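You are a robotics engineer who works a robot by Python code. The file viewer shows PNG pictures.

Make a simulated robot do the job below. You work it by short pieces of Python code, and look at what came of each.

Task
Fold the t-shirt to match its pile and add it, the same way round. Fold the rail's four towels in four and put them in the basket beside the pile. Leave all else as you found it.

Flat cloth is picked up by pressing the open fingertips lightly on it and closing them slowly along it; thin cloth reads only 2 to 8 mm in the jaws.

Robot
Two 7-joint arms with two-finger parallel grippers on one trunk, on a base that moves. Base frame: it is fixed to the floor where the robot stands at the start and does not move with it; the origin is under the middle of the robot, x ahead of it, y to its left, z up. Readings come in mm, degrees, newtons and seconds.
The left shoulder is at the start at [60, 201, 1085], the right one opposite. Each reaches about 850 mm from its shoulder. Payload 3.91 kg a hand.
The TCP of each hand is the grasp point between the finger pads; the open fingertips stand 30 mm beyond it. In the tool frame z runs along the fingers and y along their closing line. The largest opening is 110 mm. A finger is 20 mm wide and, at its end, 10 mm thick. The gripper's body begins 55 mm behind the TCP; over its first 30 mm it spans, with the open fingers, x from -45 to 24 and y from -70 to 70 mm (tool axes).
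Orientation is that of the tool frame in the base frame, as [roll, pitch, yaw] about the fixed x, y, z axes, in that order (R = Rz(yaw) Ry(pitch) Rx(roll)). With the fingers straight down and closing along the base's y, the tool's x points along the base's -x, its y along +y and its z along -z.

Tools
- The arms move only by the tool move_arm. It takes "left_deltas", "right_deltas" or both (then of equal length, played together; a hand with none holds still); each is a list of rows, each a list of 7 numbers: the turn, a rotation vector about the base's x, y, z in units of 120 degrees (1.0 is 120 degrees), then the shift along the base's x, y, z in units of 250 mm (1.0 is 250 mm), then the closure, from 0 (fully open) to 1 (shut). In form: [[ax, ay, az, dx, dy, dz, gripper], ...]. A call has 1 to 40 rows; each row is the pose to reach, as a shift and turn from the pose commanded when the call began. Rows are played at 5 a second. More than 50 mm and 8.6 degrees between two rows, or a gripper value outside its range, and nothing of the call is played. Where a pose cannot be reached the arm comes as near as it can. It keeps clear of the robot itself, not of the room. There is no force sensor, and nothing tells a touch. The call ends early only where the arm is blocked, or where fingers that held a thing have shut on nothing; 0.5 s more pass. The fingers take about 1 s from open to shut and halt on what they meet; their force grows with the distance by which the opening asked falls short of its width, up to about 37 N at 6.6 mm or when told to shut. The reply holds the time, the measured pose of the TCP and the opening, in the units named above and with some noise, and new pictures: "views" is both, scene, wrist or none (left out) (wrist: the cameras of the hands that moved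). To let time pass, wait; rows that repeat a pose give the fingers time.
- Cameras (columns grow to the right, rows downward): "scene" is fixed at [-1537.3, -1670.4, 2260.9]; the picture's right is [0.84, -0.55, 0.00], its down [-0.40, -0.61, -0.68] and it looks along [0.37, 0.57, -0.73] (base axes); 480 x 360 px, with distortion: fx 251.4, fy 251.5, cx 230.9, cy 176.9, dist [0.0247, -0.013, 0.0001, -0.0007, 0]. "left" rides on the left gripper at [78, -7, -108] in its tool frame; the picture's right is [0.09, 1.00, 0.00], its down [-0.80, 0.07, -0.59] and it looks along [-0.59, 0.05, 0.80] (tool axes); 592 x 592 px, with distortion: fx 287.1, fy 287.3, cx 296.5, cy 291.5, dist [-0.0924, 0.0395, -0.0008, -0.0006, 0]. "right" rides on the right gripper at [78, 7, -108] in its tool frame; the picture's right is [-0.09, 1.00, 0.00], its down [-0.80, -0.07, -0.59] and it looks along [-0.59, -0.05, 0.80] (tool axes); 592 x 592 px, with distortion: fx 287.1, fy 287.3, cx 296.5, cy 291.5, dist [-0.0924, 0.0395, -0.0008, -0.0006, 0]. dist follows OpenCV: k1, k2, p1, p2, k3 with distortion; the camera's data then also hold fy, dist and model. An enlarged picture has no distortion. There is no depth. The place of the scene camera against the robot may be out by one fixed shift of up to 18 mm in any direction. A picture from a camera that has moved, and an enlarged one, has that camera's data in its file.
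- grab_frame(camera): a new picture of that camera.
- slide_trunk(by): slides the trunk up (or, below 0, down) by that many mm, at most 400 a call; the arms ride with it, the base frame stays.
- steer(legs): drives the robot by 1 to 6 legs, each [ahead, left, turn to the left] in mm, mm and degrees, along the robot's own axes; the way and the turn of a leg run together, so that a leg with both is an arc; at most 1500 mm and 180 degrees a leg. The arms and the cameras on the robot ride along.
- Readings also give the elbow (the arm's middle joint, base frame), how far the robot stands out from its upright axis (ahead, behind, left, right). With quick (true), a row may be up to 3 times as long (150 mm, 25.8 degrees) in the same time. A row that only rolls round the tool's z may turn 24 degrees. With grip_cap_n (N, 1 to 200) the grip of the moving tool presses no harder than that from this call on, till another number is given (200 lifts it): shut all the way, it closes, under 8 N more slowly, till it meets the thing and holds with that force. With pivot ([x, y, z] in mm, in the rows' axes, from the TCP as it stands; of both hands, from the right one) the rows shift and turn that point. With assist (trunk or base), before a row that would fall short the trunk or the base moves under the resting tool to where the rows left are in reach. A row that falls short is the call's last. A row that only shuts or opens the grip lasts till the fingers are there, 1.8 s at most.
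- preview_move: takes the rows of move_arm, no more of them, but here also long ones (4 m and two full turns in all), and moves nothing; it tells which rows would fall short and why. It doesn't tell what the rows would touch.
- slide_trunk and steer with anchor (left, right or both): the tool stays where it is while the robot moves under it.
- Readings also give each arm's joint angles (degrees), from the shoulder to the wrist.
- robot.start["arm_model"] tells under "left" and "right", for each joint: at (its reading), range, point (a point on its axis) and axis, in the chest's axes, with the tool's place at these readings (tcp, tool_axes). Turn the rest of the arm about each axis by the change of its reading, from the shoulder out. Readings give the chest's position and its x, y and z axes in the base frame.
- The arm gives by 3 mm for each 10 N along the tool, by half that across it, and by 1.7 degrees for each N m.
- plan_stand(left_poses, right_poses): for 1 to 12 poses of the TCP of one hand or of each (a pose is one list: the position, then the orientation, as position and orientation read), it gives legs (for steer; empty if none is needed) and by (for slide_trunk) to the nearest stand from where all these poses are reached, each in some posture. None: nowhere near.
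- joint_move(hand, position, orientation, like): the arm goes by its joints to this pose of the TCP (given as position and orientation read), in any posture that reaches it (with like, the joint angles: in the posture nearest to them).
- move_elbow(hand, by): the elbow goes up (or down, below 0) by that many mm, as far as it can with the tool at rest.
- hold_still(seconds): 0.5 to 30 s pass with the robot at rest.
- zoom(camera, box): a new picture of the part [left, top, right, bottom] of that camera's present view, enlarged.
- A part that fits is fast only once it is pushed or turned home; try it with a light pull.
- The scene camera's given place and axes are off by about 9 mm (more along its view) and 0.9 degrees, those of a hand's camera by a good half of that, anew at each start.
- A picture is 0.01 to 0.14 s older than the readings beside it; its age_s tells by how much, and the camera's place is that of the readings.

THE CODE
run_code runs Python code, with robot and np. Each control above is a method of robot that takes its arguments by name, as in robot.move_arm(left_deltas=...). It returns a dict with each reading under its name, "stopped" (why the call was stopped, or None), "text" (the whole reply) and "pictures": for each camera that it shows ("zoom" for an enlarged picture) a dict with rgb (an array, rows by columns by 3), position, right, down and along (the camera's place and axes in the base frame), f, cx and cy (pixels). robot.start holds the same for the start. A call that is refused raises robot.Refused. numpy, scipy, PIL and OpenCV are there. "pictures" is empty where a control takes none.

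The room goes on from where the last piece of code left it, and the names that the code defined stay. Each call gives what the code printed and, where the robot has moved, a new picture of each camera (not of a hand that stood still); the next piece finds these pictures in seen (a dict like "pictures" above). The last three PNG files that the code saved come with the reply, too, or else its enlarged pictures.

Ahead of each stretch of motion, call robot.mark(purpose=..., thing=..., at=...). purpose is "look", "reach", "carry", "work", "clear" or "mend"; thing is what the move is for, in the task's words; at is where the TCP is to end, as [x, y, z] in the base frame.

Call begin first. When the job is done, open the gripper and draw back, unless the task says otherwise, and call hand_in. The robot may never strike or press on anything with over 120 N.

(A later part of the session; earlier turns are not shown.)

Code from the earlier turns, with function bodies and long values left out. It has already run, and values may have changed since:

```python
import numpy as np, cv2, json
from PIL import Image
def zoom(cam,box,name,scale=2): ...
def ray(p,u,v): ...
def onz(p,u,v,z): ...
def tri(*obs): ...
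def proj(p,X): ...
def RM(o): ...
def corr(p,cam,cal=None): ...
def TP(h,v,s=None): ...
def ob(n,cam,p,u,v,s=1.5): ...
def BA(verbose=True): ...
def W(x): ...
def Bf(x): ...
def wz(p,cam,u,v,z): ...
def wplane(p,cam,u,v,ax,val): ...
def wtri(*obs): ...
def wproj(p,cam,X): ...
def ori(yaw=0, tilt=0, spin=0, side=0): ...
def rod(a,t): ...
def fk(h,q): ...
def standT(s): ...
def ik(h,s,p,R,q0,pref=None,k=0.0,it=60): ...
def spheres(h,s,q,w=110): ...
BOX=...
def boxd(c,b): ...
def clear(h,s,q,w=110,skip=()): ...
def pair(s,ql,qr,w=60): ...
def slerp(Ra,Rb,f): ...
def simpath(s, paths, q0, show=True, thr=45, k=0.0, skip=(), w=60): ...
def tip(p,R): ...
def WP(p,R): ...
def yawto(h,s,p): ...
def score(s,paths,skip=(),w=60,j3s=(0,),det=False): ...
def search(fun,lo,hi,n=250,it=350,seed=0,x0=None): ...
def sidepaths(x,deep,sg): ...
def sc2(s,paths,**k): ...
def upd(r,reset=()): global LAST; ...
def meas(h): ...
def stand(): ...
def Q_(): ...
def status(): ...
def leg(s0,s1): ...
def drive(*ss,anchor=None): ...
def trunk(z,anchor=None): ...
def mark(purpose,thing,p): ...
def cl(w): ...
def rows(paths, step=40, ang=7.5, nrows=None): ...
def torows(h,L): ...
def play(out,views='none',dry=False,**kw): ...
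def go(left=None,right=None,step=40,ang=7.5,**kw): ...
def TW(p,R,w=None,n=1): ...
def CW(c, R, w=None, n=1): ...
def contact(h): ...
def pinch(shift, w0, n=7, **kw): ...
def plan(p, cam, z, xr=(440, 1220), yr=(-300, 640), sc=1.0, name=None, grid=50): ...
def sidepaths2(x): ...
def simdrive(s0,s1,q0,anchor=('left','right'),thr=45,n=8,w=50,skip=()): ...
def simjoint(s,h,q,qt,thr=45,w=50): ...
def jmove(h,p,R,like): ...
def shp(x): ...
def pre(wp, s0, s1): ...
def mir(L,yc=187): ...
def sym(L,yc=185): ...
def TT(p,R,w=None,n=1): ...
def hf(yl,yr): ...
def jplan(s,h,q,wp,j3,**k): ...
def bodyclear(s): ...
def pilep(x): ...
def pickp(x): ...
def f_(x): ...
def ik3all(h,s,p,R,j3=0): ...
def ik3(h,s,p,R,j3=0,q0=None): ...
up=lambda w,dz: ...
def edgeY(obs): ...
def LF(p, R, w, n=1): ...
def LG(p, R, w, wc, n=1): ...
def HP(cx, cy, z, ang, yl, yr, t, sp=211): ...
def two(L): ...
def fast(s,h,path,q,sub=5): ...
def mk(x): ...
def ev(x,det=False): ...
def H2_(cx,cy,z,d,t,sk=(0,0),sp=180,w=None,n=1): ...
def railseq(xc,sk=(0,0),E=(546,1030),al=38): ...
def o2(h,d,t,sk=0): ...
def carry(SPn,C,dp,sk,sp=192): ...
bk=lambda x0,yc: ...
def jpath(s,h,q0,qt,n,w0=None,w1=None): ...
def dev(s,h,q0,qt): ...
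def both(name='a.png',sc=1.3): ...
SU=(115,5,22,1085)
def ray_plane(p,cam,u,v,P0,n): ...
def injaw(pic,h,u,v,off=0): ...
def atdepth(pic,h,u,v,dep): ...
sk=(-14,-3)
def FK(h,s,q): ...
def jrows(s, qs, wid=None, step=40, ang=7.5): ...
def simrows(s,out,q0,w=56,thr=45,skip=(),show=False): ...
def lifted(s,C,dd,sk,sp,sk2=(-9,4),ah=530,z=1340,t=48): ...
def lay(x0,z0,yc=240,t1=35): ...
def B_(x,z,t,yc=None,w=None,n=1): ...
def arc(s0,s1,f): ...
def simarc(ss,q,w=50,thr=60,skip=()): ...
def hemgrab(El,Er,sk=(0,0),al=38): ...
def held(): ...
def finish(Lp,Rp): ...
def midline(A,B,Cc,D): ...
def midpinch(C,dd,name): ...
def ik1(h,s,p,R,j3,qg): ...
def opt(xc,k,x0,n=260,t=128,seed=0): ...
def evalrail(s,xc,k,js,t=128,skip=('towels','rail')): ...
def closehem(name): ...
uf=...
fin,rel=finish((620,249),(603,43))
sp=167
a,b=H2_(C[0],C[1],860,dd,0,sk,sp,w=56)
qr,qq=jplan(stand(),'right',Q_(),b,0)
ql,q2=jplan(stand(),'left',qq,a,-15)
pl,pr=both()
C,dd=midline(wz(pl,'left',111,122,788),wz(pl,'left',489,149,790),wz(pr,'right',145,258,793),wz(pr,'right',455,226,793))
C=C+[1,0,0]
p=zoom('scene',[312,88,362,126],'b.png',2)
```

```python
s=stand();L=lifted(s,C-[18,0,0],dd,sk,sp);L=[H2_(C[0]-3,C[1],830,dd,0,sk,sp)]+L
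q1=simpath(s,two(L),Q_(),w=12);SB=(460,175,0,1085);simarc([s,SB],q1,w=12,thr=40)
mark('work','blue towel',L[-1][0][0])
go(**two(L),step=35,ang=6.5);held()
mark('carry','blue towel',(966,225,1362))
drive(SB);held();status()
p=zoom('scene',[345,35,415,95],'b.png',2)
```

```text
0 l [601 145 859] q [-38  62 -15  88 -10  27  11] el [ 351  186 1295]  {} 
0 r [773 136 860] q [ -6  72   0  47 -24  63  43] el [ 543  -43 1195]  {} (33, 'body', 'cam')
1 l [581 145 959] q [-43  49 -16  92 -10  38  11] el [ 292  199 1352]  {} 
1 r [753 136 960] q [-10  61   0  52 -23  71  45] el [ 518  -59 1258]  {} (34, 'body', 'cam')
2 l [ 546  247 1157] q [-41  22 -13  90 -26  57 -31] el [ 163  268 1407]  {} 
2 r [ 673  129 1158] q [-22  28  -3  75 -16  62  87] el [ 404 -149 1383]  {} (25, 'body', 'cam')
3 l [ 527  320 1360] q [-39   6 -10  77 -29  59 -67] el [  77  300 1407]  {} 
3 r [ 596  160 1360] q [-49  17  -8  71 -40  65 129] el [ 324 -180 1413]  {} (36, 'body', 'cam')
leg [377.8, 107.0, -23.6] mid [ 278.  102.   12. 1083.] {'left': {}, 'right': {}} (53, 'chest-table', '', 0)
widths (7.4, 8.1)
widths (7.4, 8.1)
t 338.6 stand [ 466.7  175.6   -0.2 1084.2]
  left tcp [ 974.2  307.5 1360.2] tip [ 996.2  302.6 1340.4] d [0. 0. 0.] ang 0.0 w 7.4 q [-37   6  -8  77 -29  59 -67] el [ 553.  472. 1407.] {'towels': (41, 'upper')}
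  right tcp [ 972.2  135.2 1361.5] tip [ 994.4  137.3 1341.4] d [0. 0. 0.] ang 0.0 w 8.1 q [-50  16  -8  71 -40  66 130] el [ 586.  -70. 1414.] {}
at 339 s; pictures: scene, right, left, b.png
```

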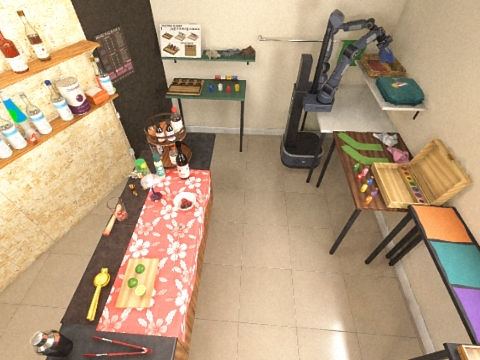

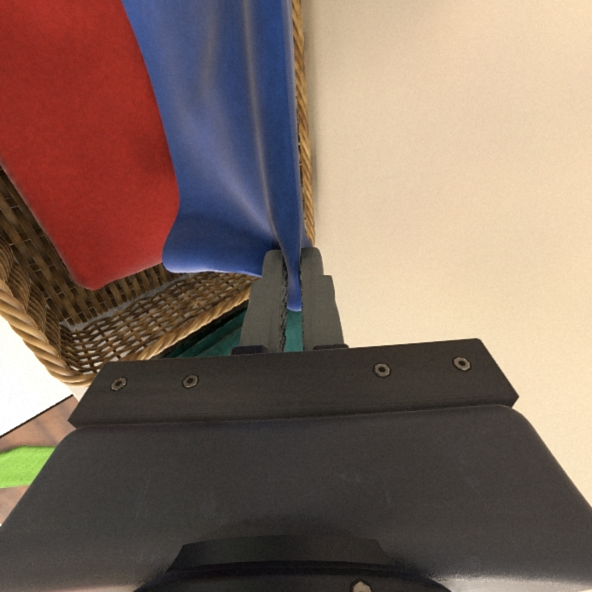

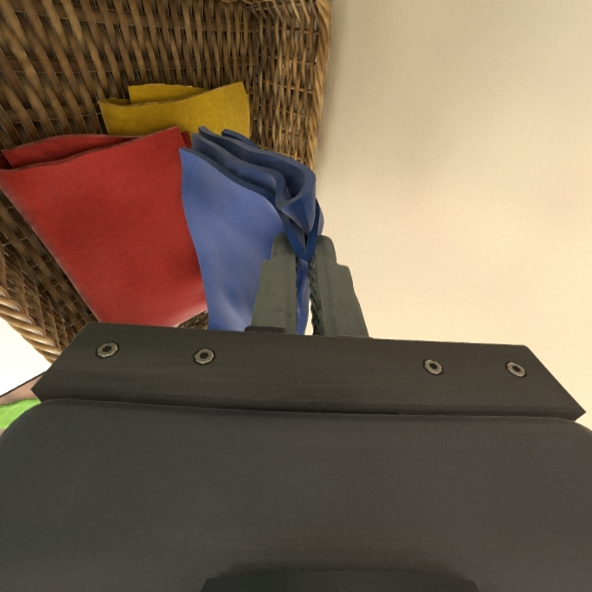

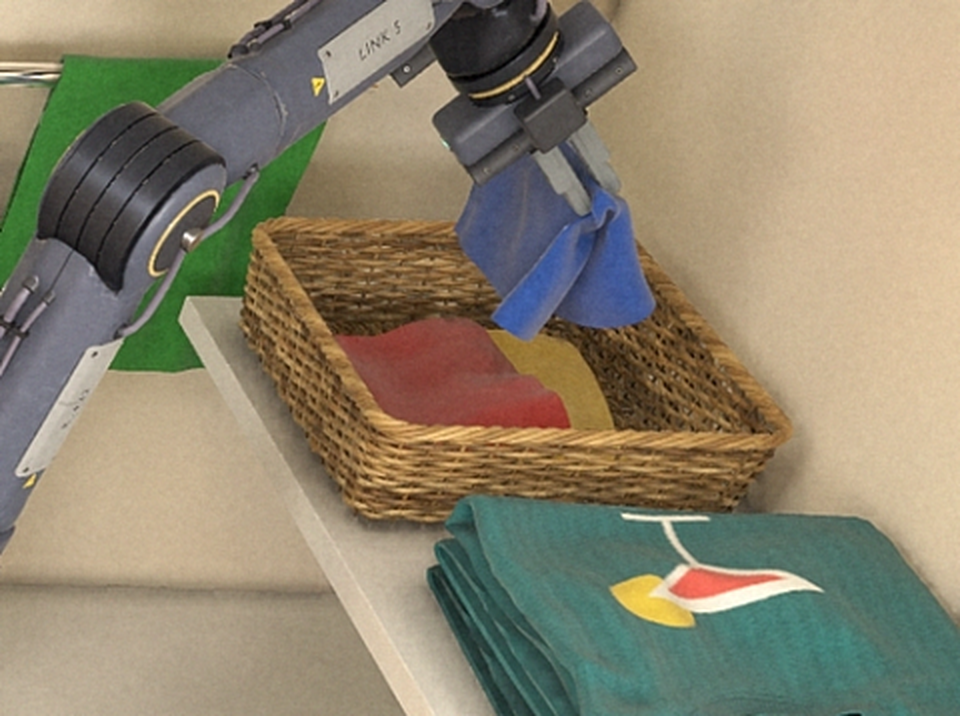

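```python
YB=242
far=[B_(1070,1320,56),B_(1085,1278,60),B_(1138,1244,62),B_(1100,1240,52),B_(1066,1225,42),B_(1044,1204,35)]
q2=simpath(stand(),two(far),Q_(),w=12)
mark('carry','blue towel',far[-1][0][0])
go(**two(far[:4]),step=25,ang=6,views='wrist');held()
p=zoom('scene',[355,40,415,90],'b.png',2)
```

```text
0 l [1045  330 1337] q [-30  11 -11  78 -26  42 -73] el [ 584  459 1407]  {'towels': (42, 'upper')} 
0 r [1045  156 1337] q [-46  25 -10  69 -45  51 133] el [ 623  -36 1408]  {} (44, 'body', 'cam')
1 l [1059  330 1293] q [-29  12 -13  87 -30  28 -69] el [ 587  458 1407]  {} 
1 r [1059  156 1293] q [-47  25 -15  79 -53  39 143] el [ 623  -32 1408]  {} (44, 'body', 'cam')
2 l [1112  330 1258] q [-24  21 -13  83 -27  20 -72] el [ 634  441 1398]  {} 
2 r [1112  156 1258] q [-42  33 -17  75 -54  31 145] el [ 660   -8 1394]  {} (44, 'body', 'cam')
3 l [1077  330 1258] q [-24  17 -10  82 -23  34 -74] el [ 618  450 1402]  {} 
3 r [1076  156 1258] q [-40  30 -10  74 -44  43 135] el [ 652  -25 1398]  {} (44, 'body', 'cam')
4 l [1046  330 1247] q [-24  16  -9  81 -20  46 -75] el [ 612  452 1403]  {} 
4 r [1046  156 1247] q [-39  29  -6  73 -37  54 130] el [ 651  -32 1398]  {} (44, 'body', 'cam')
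5 l [1027  330 1228] q [-24  16  -8  81 -18  53 -76] el [ 612  453 1402]  {} 
5 r [1027  156 1229] q [-38  29  -5  73 -32  59 128] el [ 652  -35 1397]  {} (44, 'body', 'cam')
widths (7.0, 7.8)
at 342 s; pictures: scene, right, left, b.png
```

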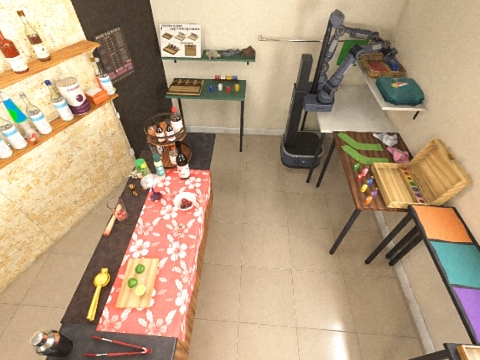

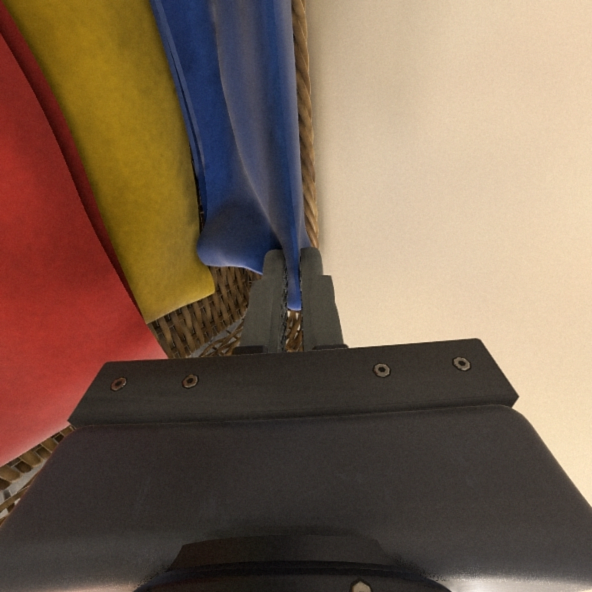

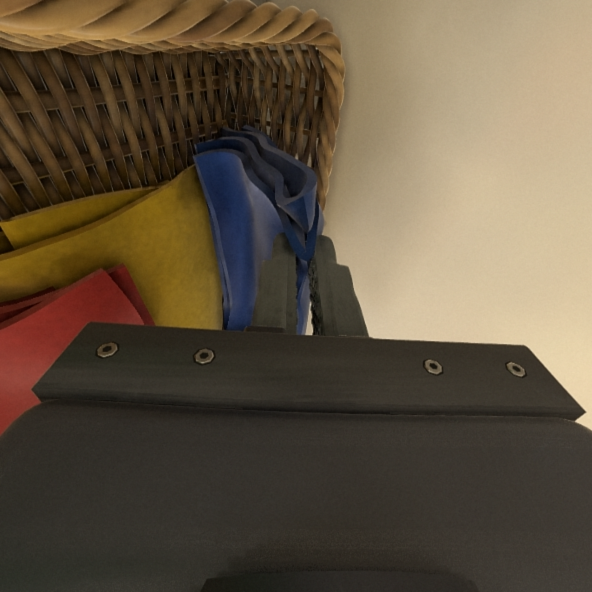

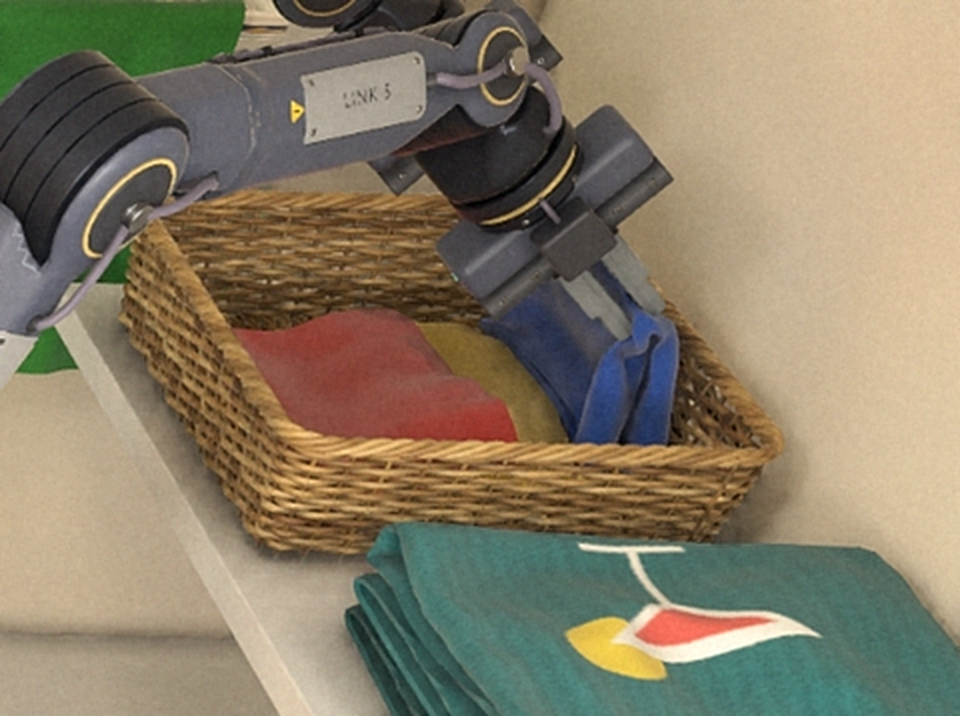

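```python
far2=[B_(1064,1228,42),B_(1040,1212,36),B_(1032,1201,33)]
go(**two(far2),step=20,ang=6,views='wrist');status()
p=zoom('scene',[355,40,415,90],'b.png',2)
```

```text
t 343.2 stand [ 466.8  175.7   -0.2 1084.2]
  left tcp [1015.6  329.7 1226.6] tip [1031.9  324.9 1201.9] d [-0.3 -0.5  0.7] ang 0.5 w 7.0 q [-23  15  -7  83 -18  54 -75] el [ 604.  457. 1403.] {'bfront': (44, 'body')}
  right tcp [1015.3  157.  1227.1] tip [1031.8  159.2 1202.2] d [-0.4  0.6  1. ] ang 0.6 w 7.4 q [-39  27  -6  74 -31  60 129] el [ 644.  -38. 1400.] {'bfront': (44, 'body')}
at 343 s; pictures: scene, right, left, b.png
```

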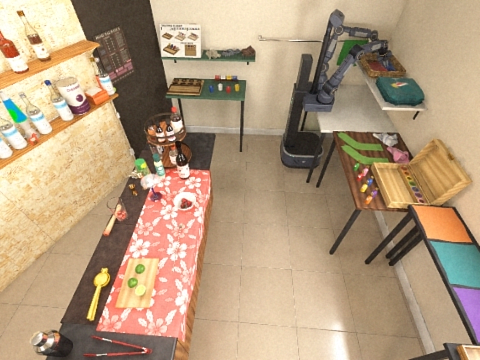

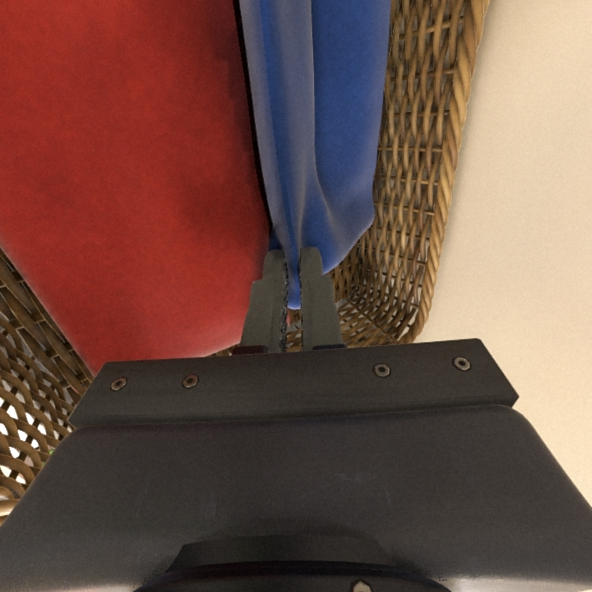

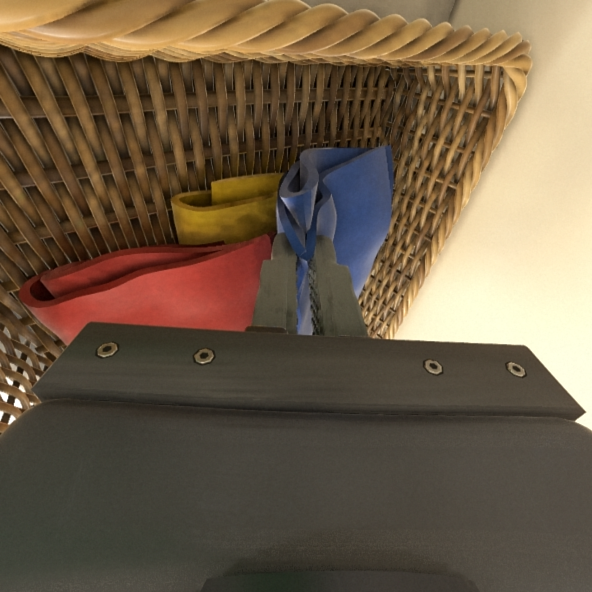

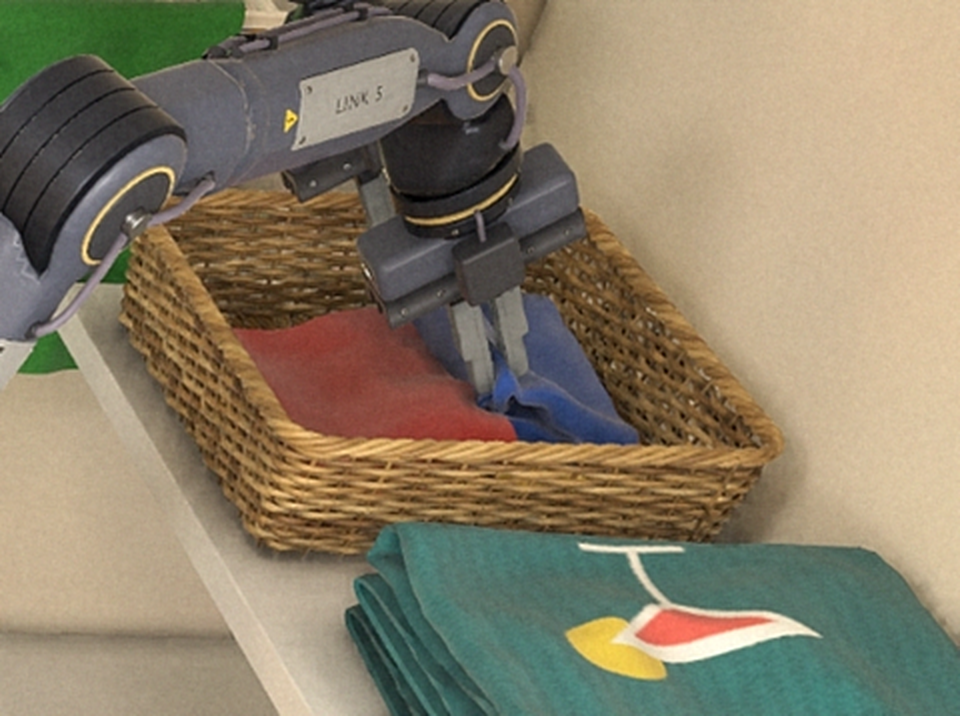

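```python
outb=[B_(1029,1196,33,w=22,n=1),B_(1027,1198,33,w=36,n=2),B_(1010,1228,33,w=42,n=2),B_(985,1295,36,w=46)]
simpath(stand(),two(outb),Q_(),w=40)
mark('clear','blue towel',outb[-1][0][0])
go(**two(outb));status();pl,pr=both('x.png')
ims=[plan(pp,c,1175,(840,1220),(20,460),1.5) for pp,c in ((pl,'left'),(pr,'right'))]
Image.fromarray(np.hstack(ims)).save('a.png')
p=zoom('scene',[355,40,415,90],'b.png',2)
```

```text
0 l [1013  330 1221] q [-23  15  -7  83 -19  54 -74] el [ 606  458 1403]  {'bfront': (39, 'body')} 
0 r [1013  156 1221] q [-39  27  -6  75 -31  60 129] el [ 646  -37 1400]  {'bfront': (39, 'body')} (44, 'body', 'cam')
1 l [1011  330 1223] q [-23  14  -7  84 -19  54 -74] el [ 604  458 1403]  {'bfront': (39, 'body')} 
1 r [1011  156 1223] q [-39  27  -6  75 -31  60 129] el [ 644  -37 1401]  {'bfront': (39, 'body')} (44, 'body', 'cam')
2 l [ 994  330 1253] q [-25  12  -6  82 -19  59 -73] el [ 589  463 1405]  {'bfront': (41, 'body')} 
2 r [ 994  156 1253] q [-41  25  -5  73 -31  65 129] el [ 632  -43 1405]  {'bfront': (41, 'body')} (44, 'body', 'cam')
3 l [ 968  330 1319] q [-29   8  -5  76 -22  67 -71] el [ 566  471 1407]  {'towels': (42, 'upper')} 
3 r [ 967  156 1319] q [-46  22  -5  68 -33  73 128] el [ 612  -49 1410]  {} (44, 'body', 'cam')
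t 345.5 stand [ 466.8  175.7   -0.2 1084.2]
  left tcp [ 966.8  330.2 1318.9] tip [ 984.1  325.5 1294.9] d [-0.8 -0.  -0.1] ang 0.3 w 46.2 q [-28   8  -4  76 -22  68 -71] el [ 565.  471. 1406.] {'towels': (41, 'upper')}
  right tcp [ 965.9  155.8 1319.6] tip [ 983.5  158.  1295.4] d [-1.5 -0.6  0.4] ang 0.2 w 46.2 q [-46  21  -5  68 -33  73 129] el [ 609.  -52. 1411.] {}
at 345 s; pictures: scene, right, left, x.png, a.png, b.png
```

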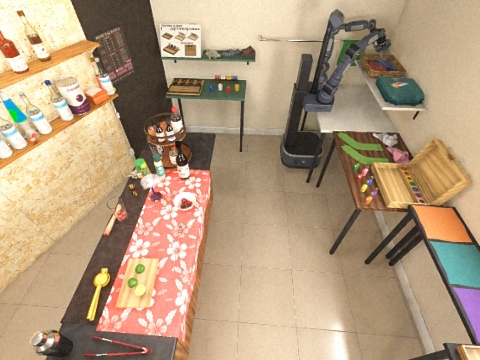

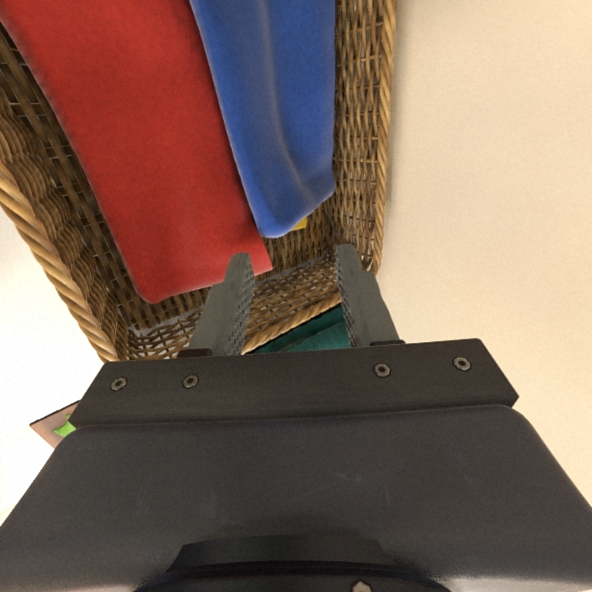

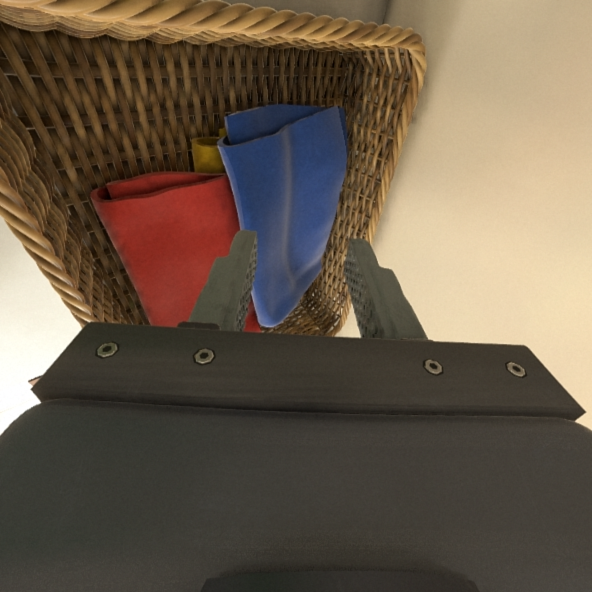

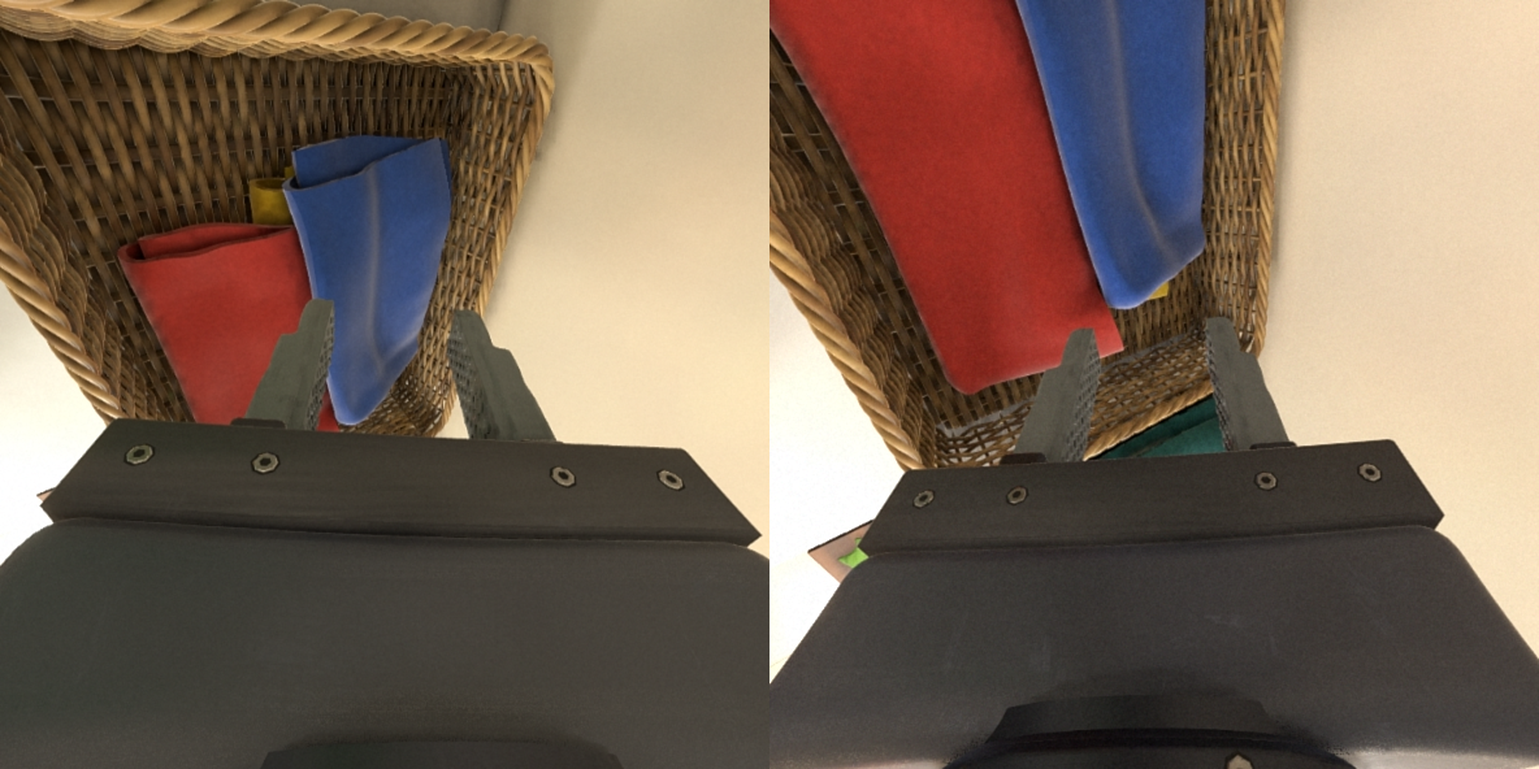

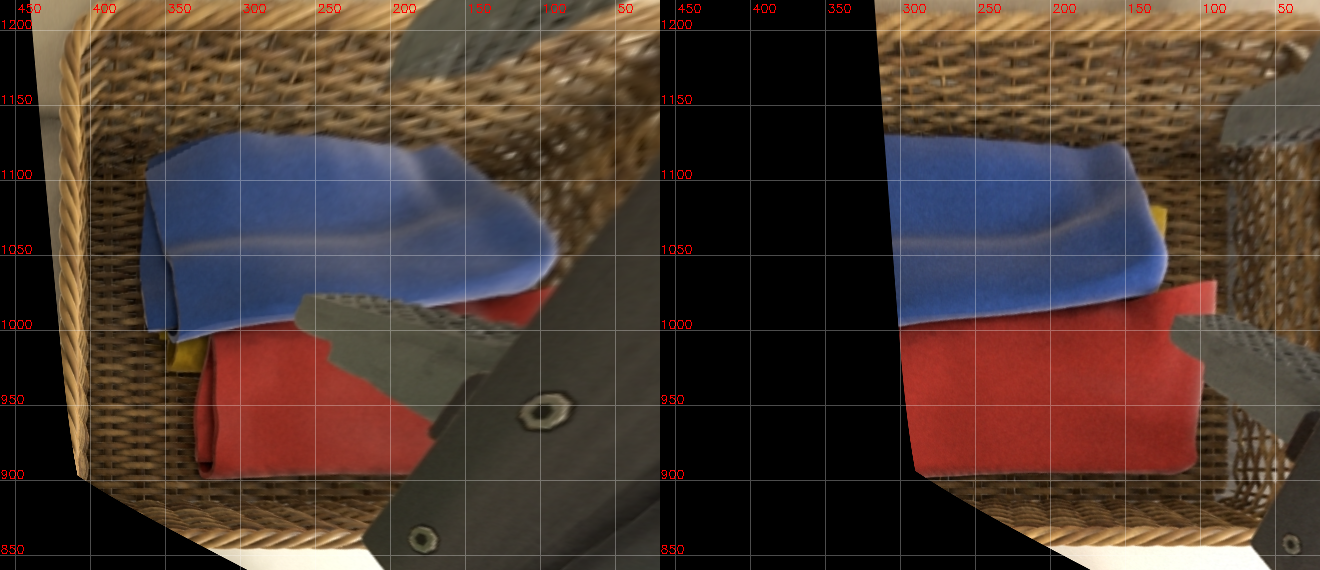

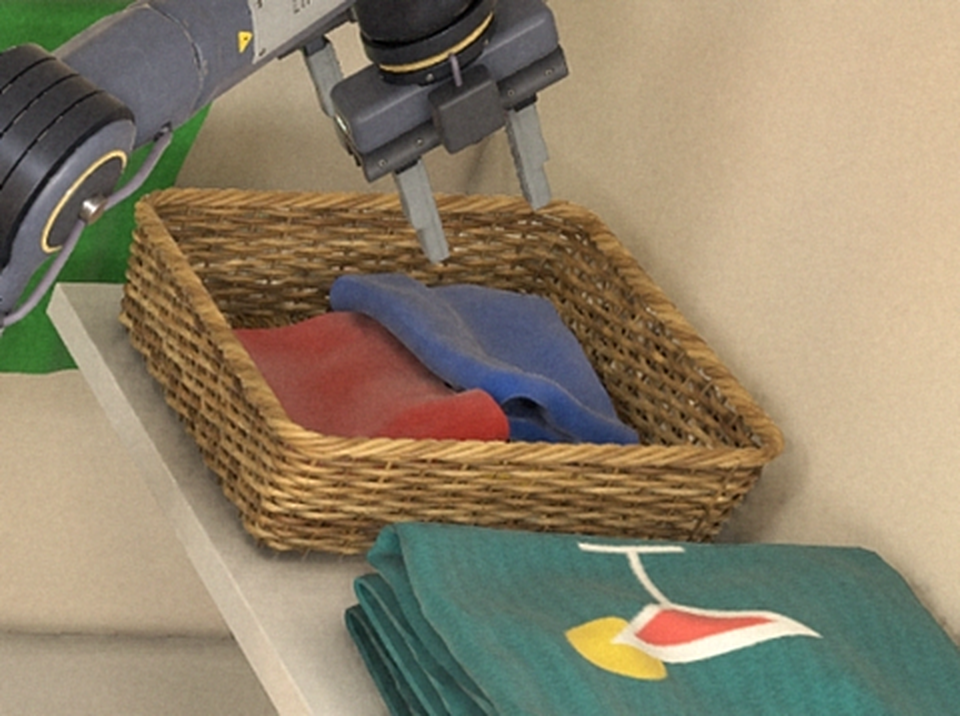

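```python
BOX['towels']=([705,540,1025],[955,585,1285])
s=stand();q0=Q_()
for SG,k,js in (((253,90,50,1085),(-10,-10),(-10,-15)),((251,140,43,1085),(0,0),(-20,-20))):
    print('=====',SG,k)
    simarc([s,SG],q0);simarc([s,(300,130,15,1085),SG],q0)
    Rs,ts=standT(SG);f=ts[:2]+Rs[:2,0]*540+Rs[:2,1]*-70
    a,b=H2_(*f,1030,SG[2]+8,82,sp=240,w=46);qq=q0;print(f.round())
    for h,wp,j in (('right',b,js[1]),('left',a,js[0])):
        qt,q2=jplan(SG,h,qq,wp,j);print(np.round(dev(SG,h,qq[h],qt)));qq=q2
    look=[H2_(740,470,1005,78,102,(k[0]/2,k[1]/2),sp=200,w=46),H2_(815,494,1008,90,116,k,sp=182,w=46)]
    P=hemgrab((734,547,1032),(915,547,1032),k)
    q1=simpath(SG,two(look),qq,w=46);q1=simpath(SG,P,q1,w=46,skip=('towels',))
```

```text
===== (253, 90, 50, 1085) (-10, -10)
leg [-237.5, 12.7, 50.2] mid [ 350.  157.   25. 1084.] {'left': {'rail': (7, 'fing'), 'wallY': (9, 'cam'), 'towels': (32, 'fing')}, 'right': {}} (54, 'chest-table', '', 0)
leg [-171.8, -23.9, 15.2] mid [ 382.  158.    7. 1084.] {'left': {'rail': (50, 'upper')}, 'right': {}} (54, 'chest-table', '', 0)
leg [-62.1, -8.6, 35.0] mid [ 273.  114.   32. 1085.] {'left': {'wallY': (18, 'cam'), 'rail': (7, 'fing')}, 'right': {}} (55, 'chest-table', '', 0)
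[654. 459.]
joint right [ -7  33 -15 131 -12 -65  81] {'rail': (9, 'fing'), 'towels': (15, 'fing')} (41, 'body', 'cam') min tip z 1030
[115.   0.]
joint left [ -44   49  -10  125   48  -75 -110] {'wallY': (18, 'cam'), 'rail': (-22, 'cam')} (36, 'body', 'cam') min tip z 1030
[166.   0.]
0 l [634 463 999] q [ -51   79  -10   91   66  -96 -117] el [ 438  284 1237]  {} 
0 r [829 421 999] q [ 10  56 -15 101 -41 -83  98] el [ 705  146 1250]  {} (43, 'body', 'cam')
1 l [719 467 995] q [ -49   97  -16   55   66  -99 -137] el [ 471  269 1134]  {} 
1 r [901 467 995] q [ 16  71 -11  69 -47 -86 115] el [ 734  164 1162]  {'shelf': (34, 'fore'), 'bfront': (43, 'fore')} (22, 'body', 'cam')
0 l [ 729  532 1020] q [ -42  101  -26   46   59  -96 -138] el [ 471  303 1104]  {} 
0 r [ 910  532 1020] q [ 13  82  -5  47 -42 -83 118] el [ 722  197 1104]  {'shelf': (36, 'fore')} (21, 'body', 'cam')
1 l [ 729  544 1041] q [ -42   98  -26   48   58  -95 -138] el [ 470  308 1120]  {} 
1 r [ 910  544 1041] q [ 12  80  -4  47 -42 -81 119] el [ 719  201 1115]  {} (21, 'body', 'cam')
===== (251, 140, 43, 1085) (0, 0)
leg [-219.1, 46.6, 43.2] mid [ 356.  178.   21. 1084.] {'left': {'rail': (7, 'fing'), 'wallY': (-18, 'cam'), 'towels': (20, 'fing')}, 'right': {}} (54, 'chest-table', '', 0)
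leg [-171.8, -23.9, 15.2] mid [ 382.  158.    7. 1084.] {'left': {'rail': (50, 'upper')}, 'right': {}} (54, 'chest-table', '', 0)
leg [-38.4, 32.8, 28.0] mid [ 276.  138.   29. 1085.] {'left': {'wallY': (-18, 'cam'), 'towels': (56, 'fing'), 'rail': (7, 'fing')}, 'right': {}} (55, 'chest-table', '', 0)
[694. 457.]
joint right [-12  34 -20 131 -13 -66  84] {'rail': (9, 'fing'), 'towels': (-10, 'fing')} (40, 'body', 'cam') min tip z 1030
[116.   0.]
joint left [ -53   51  -20  125   50  -70 -104] {'wallY': (-18, 'cam'), 'rail': (-26, 'cam'), 'towels': (32, 'fing')} (29, 'body', 'cam') min tip z 1030
[162.   0.]
0 l [636 462 999] q [ -59   81  -17   90   85  -95 -116] el [ 453  264 1234]  {} 
0 r [832 421 999] q [  6  57 -19  98 -51 -86 104] el [ 700  157 1247]  {} 
1 l [724 467 995] q [ -52  102  -25   47   85 -105 -141] el [ 489  272 1110]  {} 
1 r [906 467 995] q [ 14  75 -14  59 -58 -91 124] el [ 733  174 1141]  {'shelf': (28, 'fore'), 'bfront': (38, 'fore')} (28, 'flange', 'cam')
0 l [ 734  531 1020] q [ -44  104  -35   40   78 -103 -142] el [ 494  311 1084]  {} 
0 r [ 915  531 1020] q [ 12  88  -8  35 -52 -87 129] el [ 720  208 1076]  {'shelf': (32, 'fore')} (27, 'flange', 'cam')
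1 l [ 734  543 1041] q [ -44  101  -35   43   77 -102 -142] el [ 494  315 1102]  {} 
1 r [ 915  543 1041] q [ 10  86  -7  35 -52 -85 130] el [ 717  213 1087]  {} (27, 'flange', 'cam')
at 345 s; pictures: none, as the robot has not moved
```

```python
SG=(250,88,50,1085);SM=(200,70,24,1085);k=(-12,-8)
simarc([s,SM],q0)
def relp(S,a,l): Rs,ts=standT(S);return ts[:2]+Rs[:2,0]*a+Rs[:2,1]*l
f=relp(SM,545,-85);print(f.round())
a,b=H2_(*f,1030,SM[2]+12,85,sp=240,w=46);qq=q0
for h,wp,j in (('right',b,-15),('left',a,-8)):
    qt,q2=jplan(SM,h,qq,wp,j);print(np.round(dev(SM,h,qq[h],qt)));qq=q2
simarc([SM,SG],qq)
look=[H2_(745,468,1005,78,103,(k[0]/2,k[1]/2),sp=200,w=46),H2_(815,494,1008,90,116,k,sp=182,w=46)]
P=hemgrab((734,547,1032),(915,547,1032),k)
q1=simpath(SG,two(look),qq,w=46);q1=simpath(SG,P,q1,w=46,skip=('towels',))
pull=[H2_(790,520,1060,90,120,k),H2_(720,480,1080,84,112,k),H2_(690,445,1190,76,100,(-8,-4)),H2_(680,425,1320,64,88,(-3,0))]
q1=simpath(SG,two(pull),q1,w=10,skip=('towels',))
simarc([SG,SU],q1,w=10,skip=('towels',));simarc([SG,(100,-10,40,1085),SU],q1,w=10,skip=('towels',))
q1=simpath(SU,two(uf),q1,w=10)
```

```text
leg [-285.0, -48.8, 24.2] mid [ 328.  137.   12. 1084.] {'left': {'rail': (51, 'upper')}, 'right': {}} (54, 'chest-table', '', 0)
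[732. 214.]
joint right [ -1  35 -15 127 -24 -67  86] {'shelf': (40, 'fing'), 'bfront': (44, 'fing')} (45, 'body', 'cam') min tip z 1030
[114.   0.]
joint left [ -47   54   -8  121   55  -81 -111] {} (34, 'body', 'cam') min tip z 1030
[180.   0.]
leg [51.2, -15.9, 26.0] mid [ 226.   76.   37. 1085.] {'left': {}, 'right': {}} (55, 'chest-table', '', 0)
0 l [638 461 998] q [ -51   79  -10   89   65  -96 -117] el [ 437  282 1232]  {} 
0 r [835 419 998] q [ 12  56 -13  98 -44 -83  99] el [ 709  138 1243]  {} 
1 l [718 468 995] q [ -49   96  -16   57   64  -97 -136] el [ 467  269 1139]  {} 
1 r [902 467 995] q [ 17  71 -10  66 -50 -86 116] el [ 734  158 1155]  {'shelf': (33, 'fore'), 'bfront': (42, 'fore')} (31, 'body', 'cam')
0 l [ 728  532 1020] q [ -42  100  -26   48   57  -95 -137] el [ 468  303 1109]  {} 
0 r [ 911  532 1020] q [ 14  83  -4  43 -45 -83 120] el [ 721  193 1094]  {'shelf': (36, 'fore')} (30, 'body', 'cam')
1 l [ 728  544 1041] q [ -42   97  -26   50   57  -94 -137] el [ 466  308 1125]  {} 
1 r [ 911  544 1041] q [ 13  82  -3  42 -45 -80 121] el [ 718  197 1105]  {} (30, 'body', 'cam')
0 l [ 694  495 1045] q [ -49   88  -20   68   62  -97 -132] el [ 456  279 1185]  {} 
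0 r [ 876  494 1045] q [ 13  67  -7  70 -47 -85 113] el [ 722  165 1185]  {'shelf': (29, 'body')} (29, 'body', 'cam')
1 l [ 621  463 1069] q [ -55   73  -16   96   63  -98 -120] el [ 416  269 1270]  {} 
1 r [ 802  444 1069] q [  9  51  -8 101 -41 -85  98] el [ 693  132 1271]  {'shelf': (18, 'body'), 'bfront': (35, 'body'), 'bleft': (39, 'body')} (29, 'body', 'cam')
2 l [ 592  439 1185] q [ -60   47  -11  107   66  -87 -133] el [ 303  279 1377]  {} 
2 r [ 768  395 1185] q [  0  21 -10 118 -39 -59 100] el [ 601   25 1383]  {'shelf': (39, 'body')} (29, 'body', 'cam')
3 l [ 585  438 1321] q [ -61   25   -6   98   77  -70 -163] el [ 189  307 1416]  {} 
3 r [ 748  359 1321] q [-11  -5  -4 111 -30 -11  99] el [ 516  -94 1400]  {} (31, 'body', 'cam')
leg [-159.6, 12.3, -28.0] mid [ 188.   38.   36. 1085.] {'left': {}, 'right': {}} (55, 'chest-table', '', 0)
leg [-175.6, 36.8, -10.0] mid [ 177.   36.   45. 1085.] {'left': {}, 'right': {}} (55, 'chest-table', '', 0)
leg [20.7, 5.2, -18.0] mid [ 107.   -2.   31. 1085.] {'left': {}, 'right': {}} (129, 'base-leg', (-282, 240), 0)
0 l [ 535  223 1245] q [ -41    5  -11  128   15  -37 -119] el [  79  312 1408]  {} 
0 r [ 535   37 1245] q [ -3  12  54 132  69 -94  29] el [ 352 -235 1397]  {} (24, 'flange', 'cam')
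1 l [ 540  224 1215] q [ -39   10  -12  130    9  -43 -113] el [ 106  305 1410]  {} 
1 r [ 540   36 1215] q [ -3  18  52 135  65 -98  35] el [ 378 -219 1390]  {} (32, 'flange', 'cam')
2 l [ 658  225 1091] q [ -29   43  -12  113   -1  -56 -100] el [ 286  272 1357]  {} 
2 r [ 658   35 1091] q [  7  40  33 128  35 -95  45] el [ 489 -184 1318]  {} (35, 'flange', 'cam')
3 l [785 225 963] q [-23  69 -11  80  -2 -42 -98] el [ 391  253 1242]  {} 
3 r [785  35 963] q [ 15  58  23 104  22 -77  46] el [ 551 -176 1226]  {} (36, 'flange', 'cam')
4 l [678 225 897] q [-24  64 -12 102   0 -44 -99] el [ 374  258 1268]  {} 
4 r [678  35 897] q [ 14  62  26 119  31 -84  50] el [ 559 -166 1209]  {} (36, 'flange', 'cam')
at 345 s; pictures: none, as the robot has not moved
```

```python
SM=(195,65,28,1085)
simarc([stand(),SM],Q_())
mark('reach','green towel',(810,467,995))
drive(SM);s=stand();print(np.round(s,1))
f=relp(s,545,-65);a,b=H2_(*f,1035,s[2]+9,84,sp=240,w=46);qq=Q_();J=[]
for h,wp,j in (('right',b,-15),('left',a,-8)):
    qt,q2=jplan(s,h,qq,wp,j);print(np.round(dev(s,h,qq[h],qt)));qq=q2;J.append((h,wp,qt))
simarc([s,SG],qq)
```

```text
leg [-293.4, -42.6, 28.2] mid [ 324.  137.   14. 1084.] {'left': {'rail': (50, 'upper')}, 'right': {}} (54, 'chest-table', '', 0)
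[ 187.9   65.1   27.5 1084.2]
joint right [ -7  34 -15 130 -14 -67  82] {} (40, 'body', 'cam') min tip z 1035
[116.   0.]
joint left [ -42   49   -8  125   48  -79 -110] {} (37, 'body', 'cam') min tip z 1035
[168.   0.]
leg [63.2, -21.1, 22.5] mid [ 220.   73.   39. 1084.] {'left': {}, 'right': {}} (54, 'chest-table', '', 0)
at 348 s; pictures: scene, right, left
```

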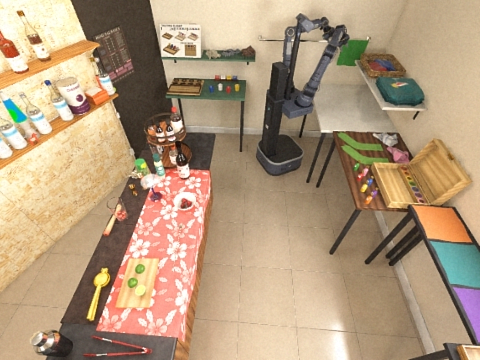

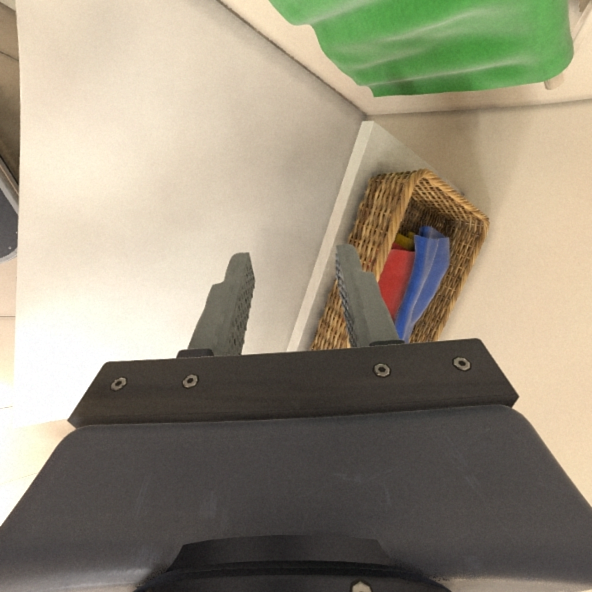

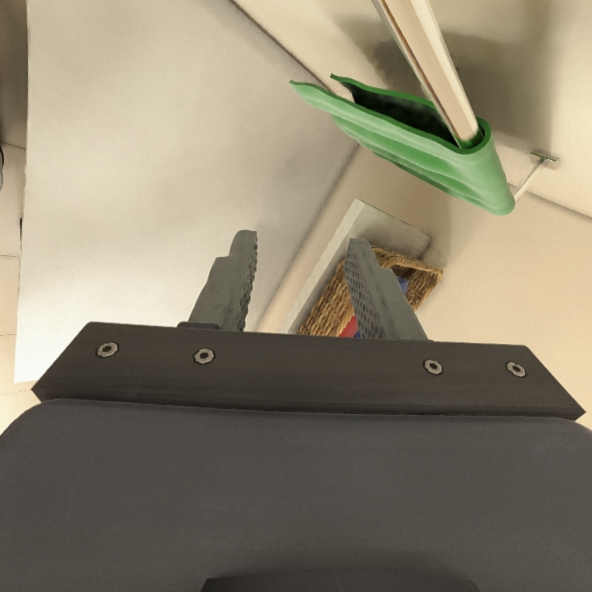

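```python
prM=seen['right'];plM=seen['left']
print('shelf corner',wtri((prM,'right',371,121),(plM,'left',358,200)))
print('hem L',wz(plM,'left',291,83,1033),'hem R',wz(prM,'right',375,96,1033))
for h,wp,qt in J: jmove(h,wp[0],wp[1],qt)
drive(SG);status();pl,pr=both()
```

```text
shelf corner (array([ 859.4,  462.9, 1115. ]), [3.2, 3.2])
hem L [ 713.6  547.9 1033. ] hem R [ 938.   541.1 1033. ]
t 357.1 stand [ 251.6   86.8   50.1 1084.3]
  left tcp [ 533.9  498.3 1039. ] tip [ 549.4  523.8 1035.8] d [0. 0. 0.] ang 0.0 w 46.2 q [ -44   49   -9  126   48  -78 -110] el [ 321.  347. 1355.] {}
  right tcp [ 739.6  374.  1038.8] tip [ 755.   399.5 1035.6] d [0. 0. 0.] ang 0.0 w 46.2 q [ -7  34 -14 131 -13 -67  81] el [ 623.   98. 1357.] {}
at 357 s; pictures: scene, right, left, a.png
```

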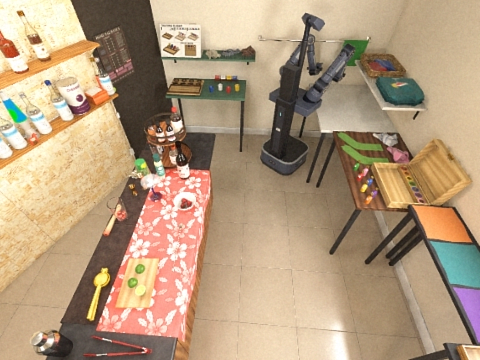

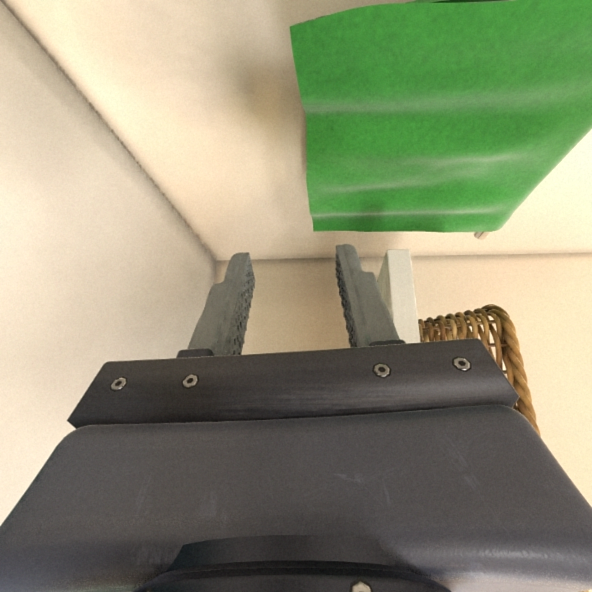

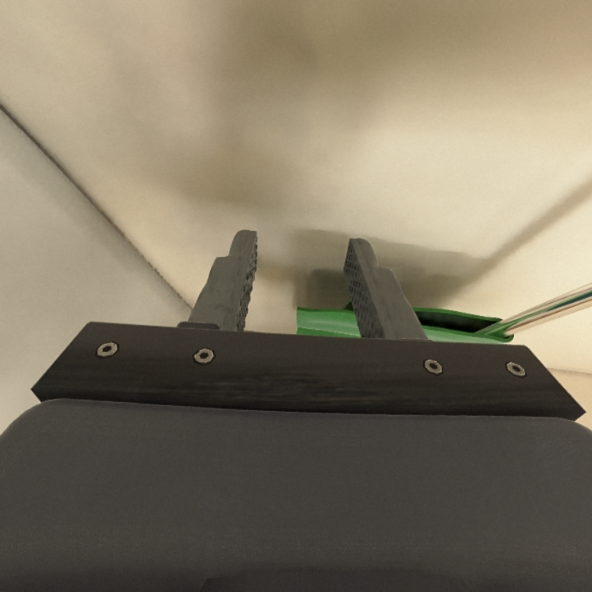

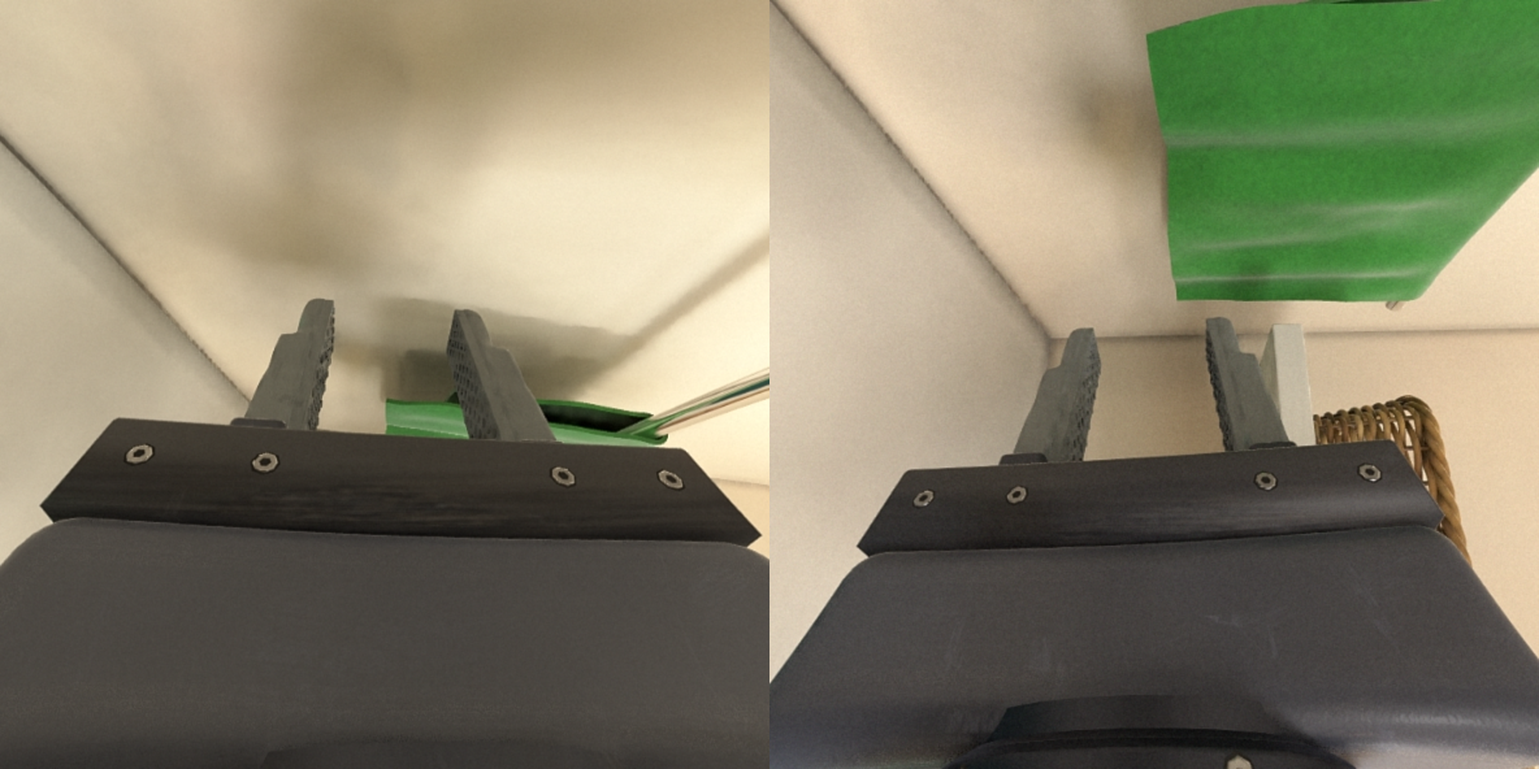

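```python
print('L',wtri((pr,'right',290,27),(pl,'left',297,308),(plM,'left',291,83)))
print('R',wtri((pr,'right',314,231),(prM,'right',375,96)))
print('shelf top/bottom',wtri((pr,'right',410,250),(prM,'right',373,121)),wtri((pr,'right',386,250),(prM,'right',363,121)))
s=stand()
look=[H2_(745,468,1005,78,103,(k[0]/2,k[1]/2),sp=200,w=46),H2_(815,494,1008,90,116,k,sp=182,w=46)]
q1=simpath(s,two(look),Q_(),w=46)
go(**two(look),dry=True)
```

```text
L (array([ 713. ,  549.6, 1032.4]), [0.3, 1.6, 1.8])
R (array([ 940.5,  542.6, 1030.5]), [0.1, 0.1])
shelf top/bottom (array([ 853.9,  461.2, 1127.7]), [0.4, 0.4]) (array([ 857.2,  463.4, 1106.5]), [0.6, 0.6])
0 l [638 461 998] q [ -50   79   -9   90   64  -96 -117] el [ 438  286 1232]  {} 
0 r [835 419 998] q [ 11  56 -14  98 -43 -84  99] el [ 708  141 1244]  {} 
1 l [718 468 995] q [ -49   96  -15   58   63  -98 -136] el [ 468  271 1140]  {} 
1 r [902 467 995] q [ 16  71 -11  66 -49 -86 116] el [ 734  160 1156]  {'shelf': (32, 'fore'), 'bfront': (42, 'fore')} (31, 'body', 'cam')
7 rows: every row is in reach
at 357 s; pictures: scene
```

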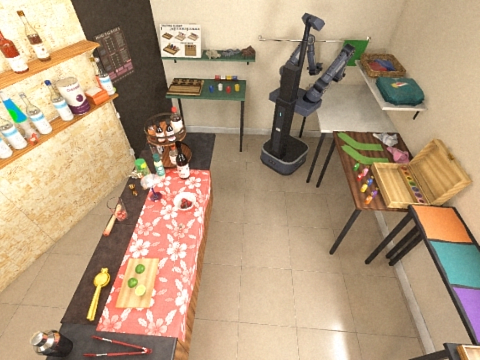

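```python
BOX['shelf']=([855,-410,1105],[1200,468,1128])
go(**two(look),step=30,ang=6);status();pl,pr=both()
```

```text
t 359.7 stand [ 251.6   86.8   50.1 1084.7]
  left tcp [718.2 467.3 994.6] tip [ 724.4  493.6 1007.6] d [ 0.5 -0.3 -0.5] ang 0.2 w 46.2 q [ -50   95  -16   59   64  -98 -135] el [ 470.  270. 1143.] {}
  right tcp [902.2 468.3 994.2] tip [ 906.5  495.  1007.2] d [ 0.4  1.  -0.8] ang 0.2 w 46.2 q [ 17  70 -10  68 -50 -86 115] el [ 736.  159. 1160.] {'shelf': (26, 'fore'), 'bfront': (42, 'fore')}
at 360 s; pictures: scene, right, left, a.png
```

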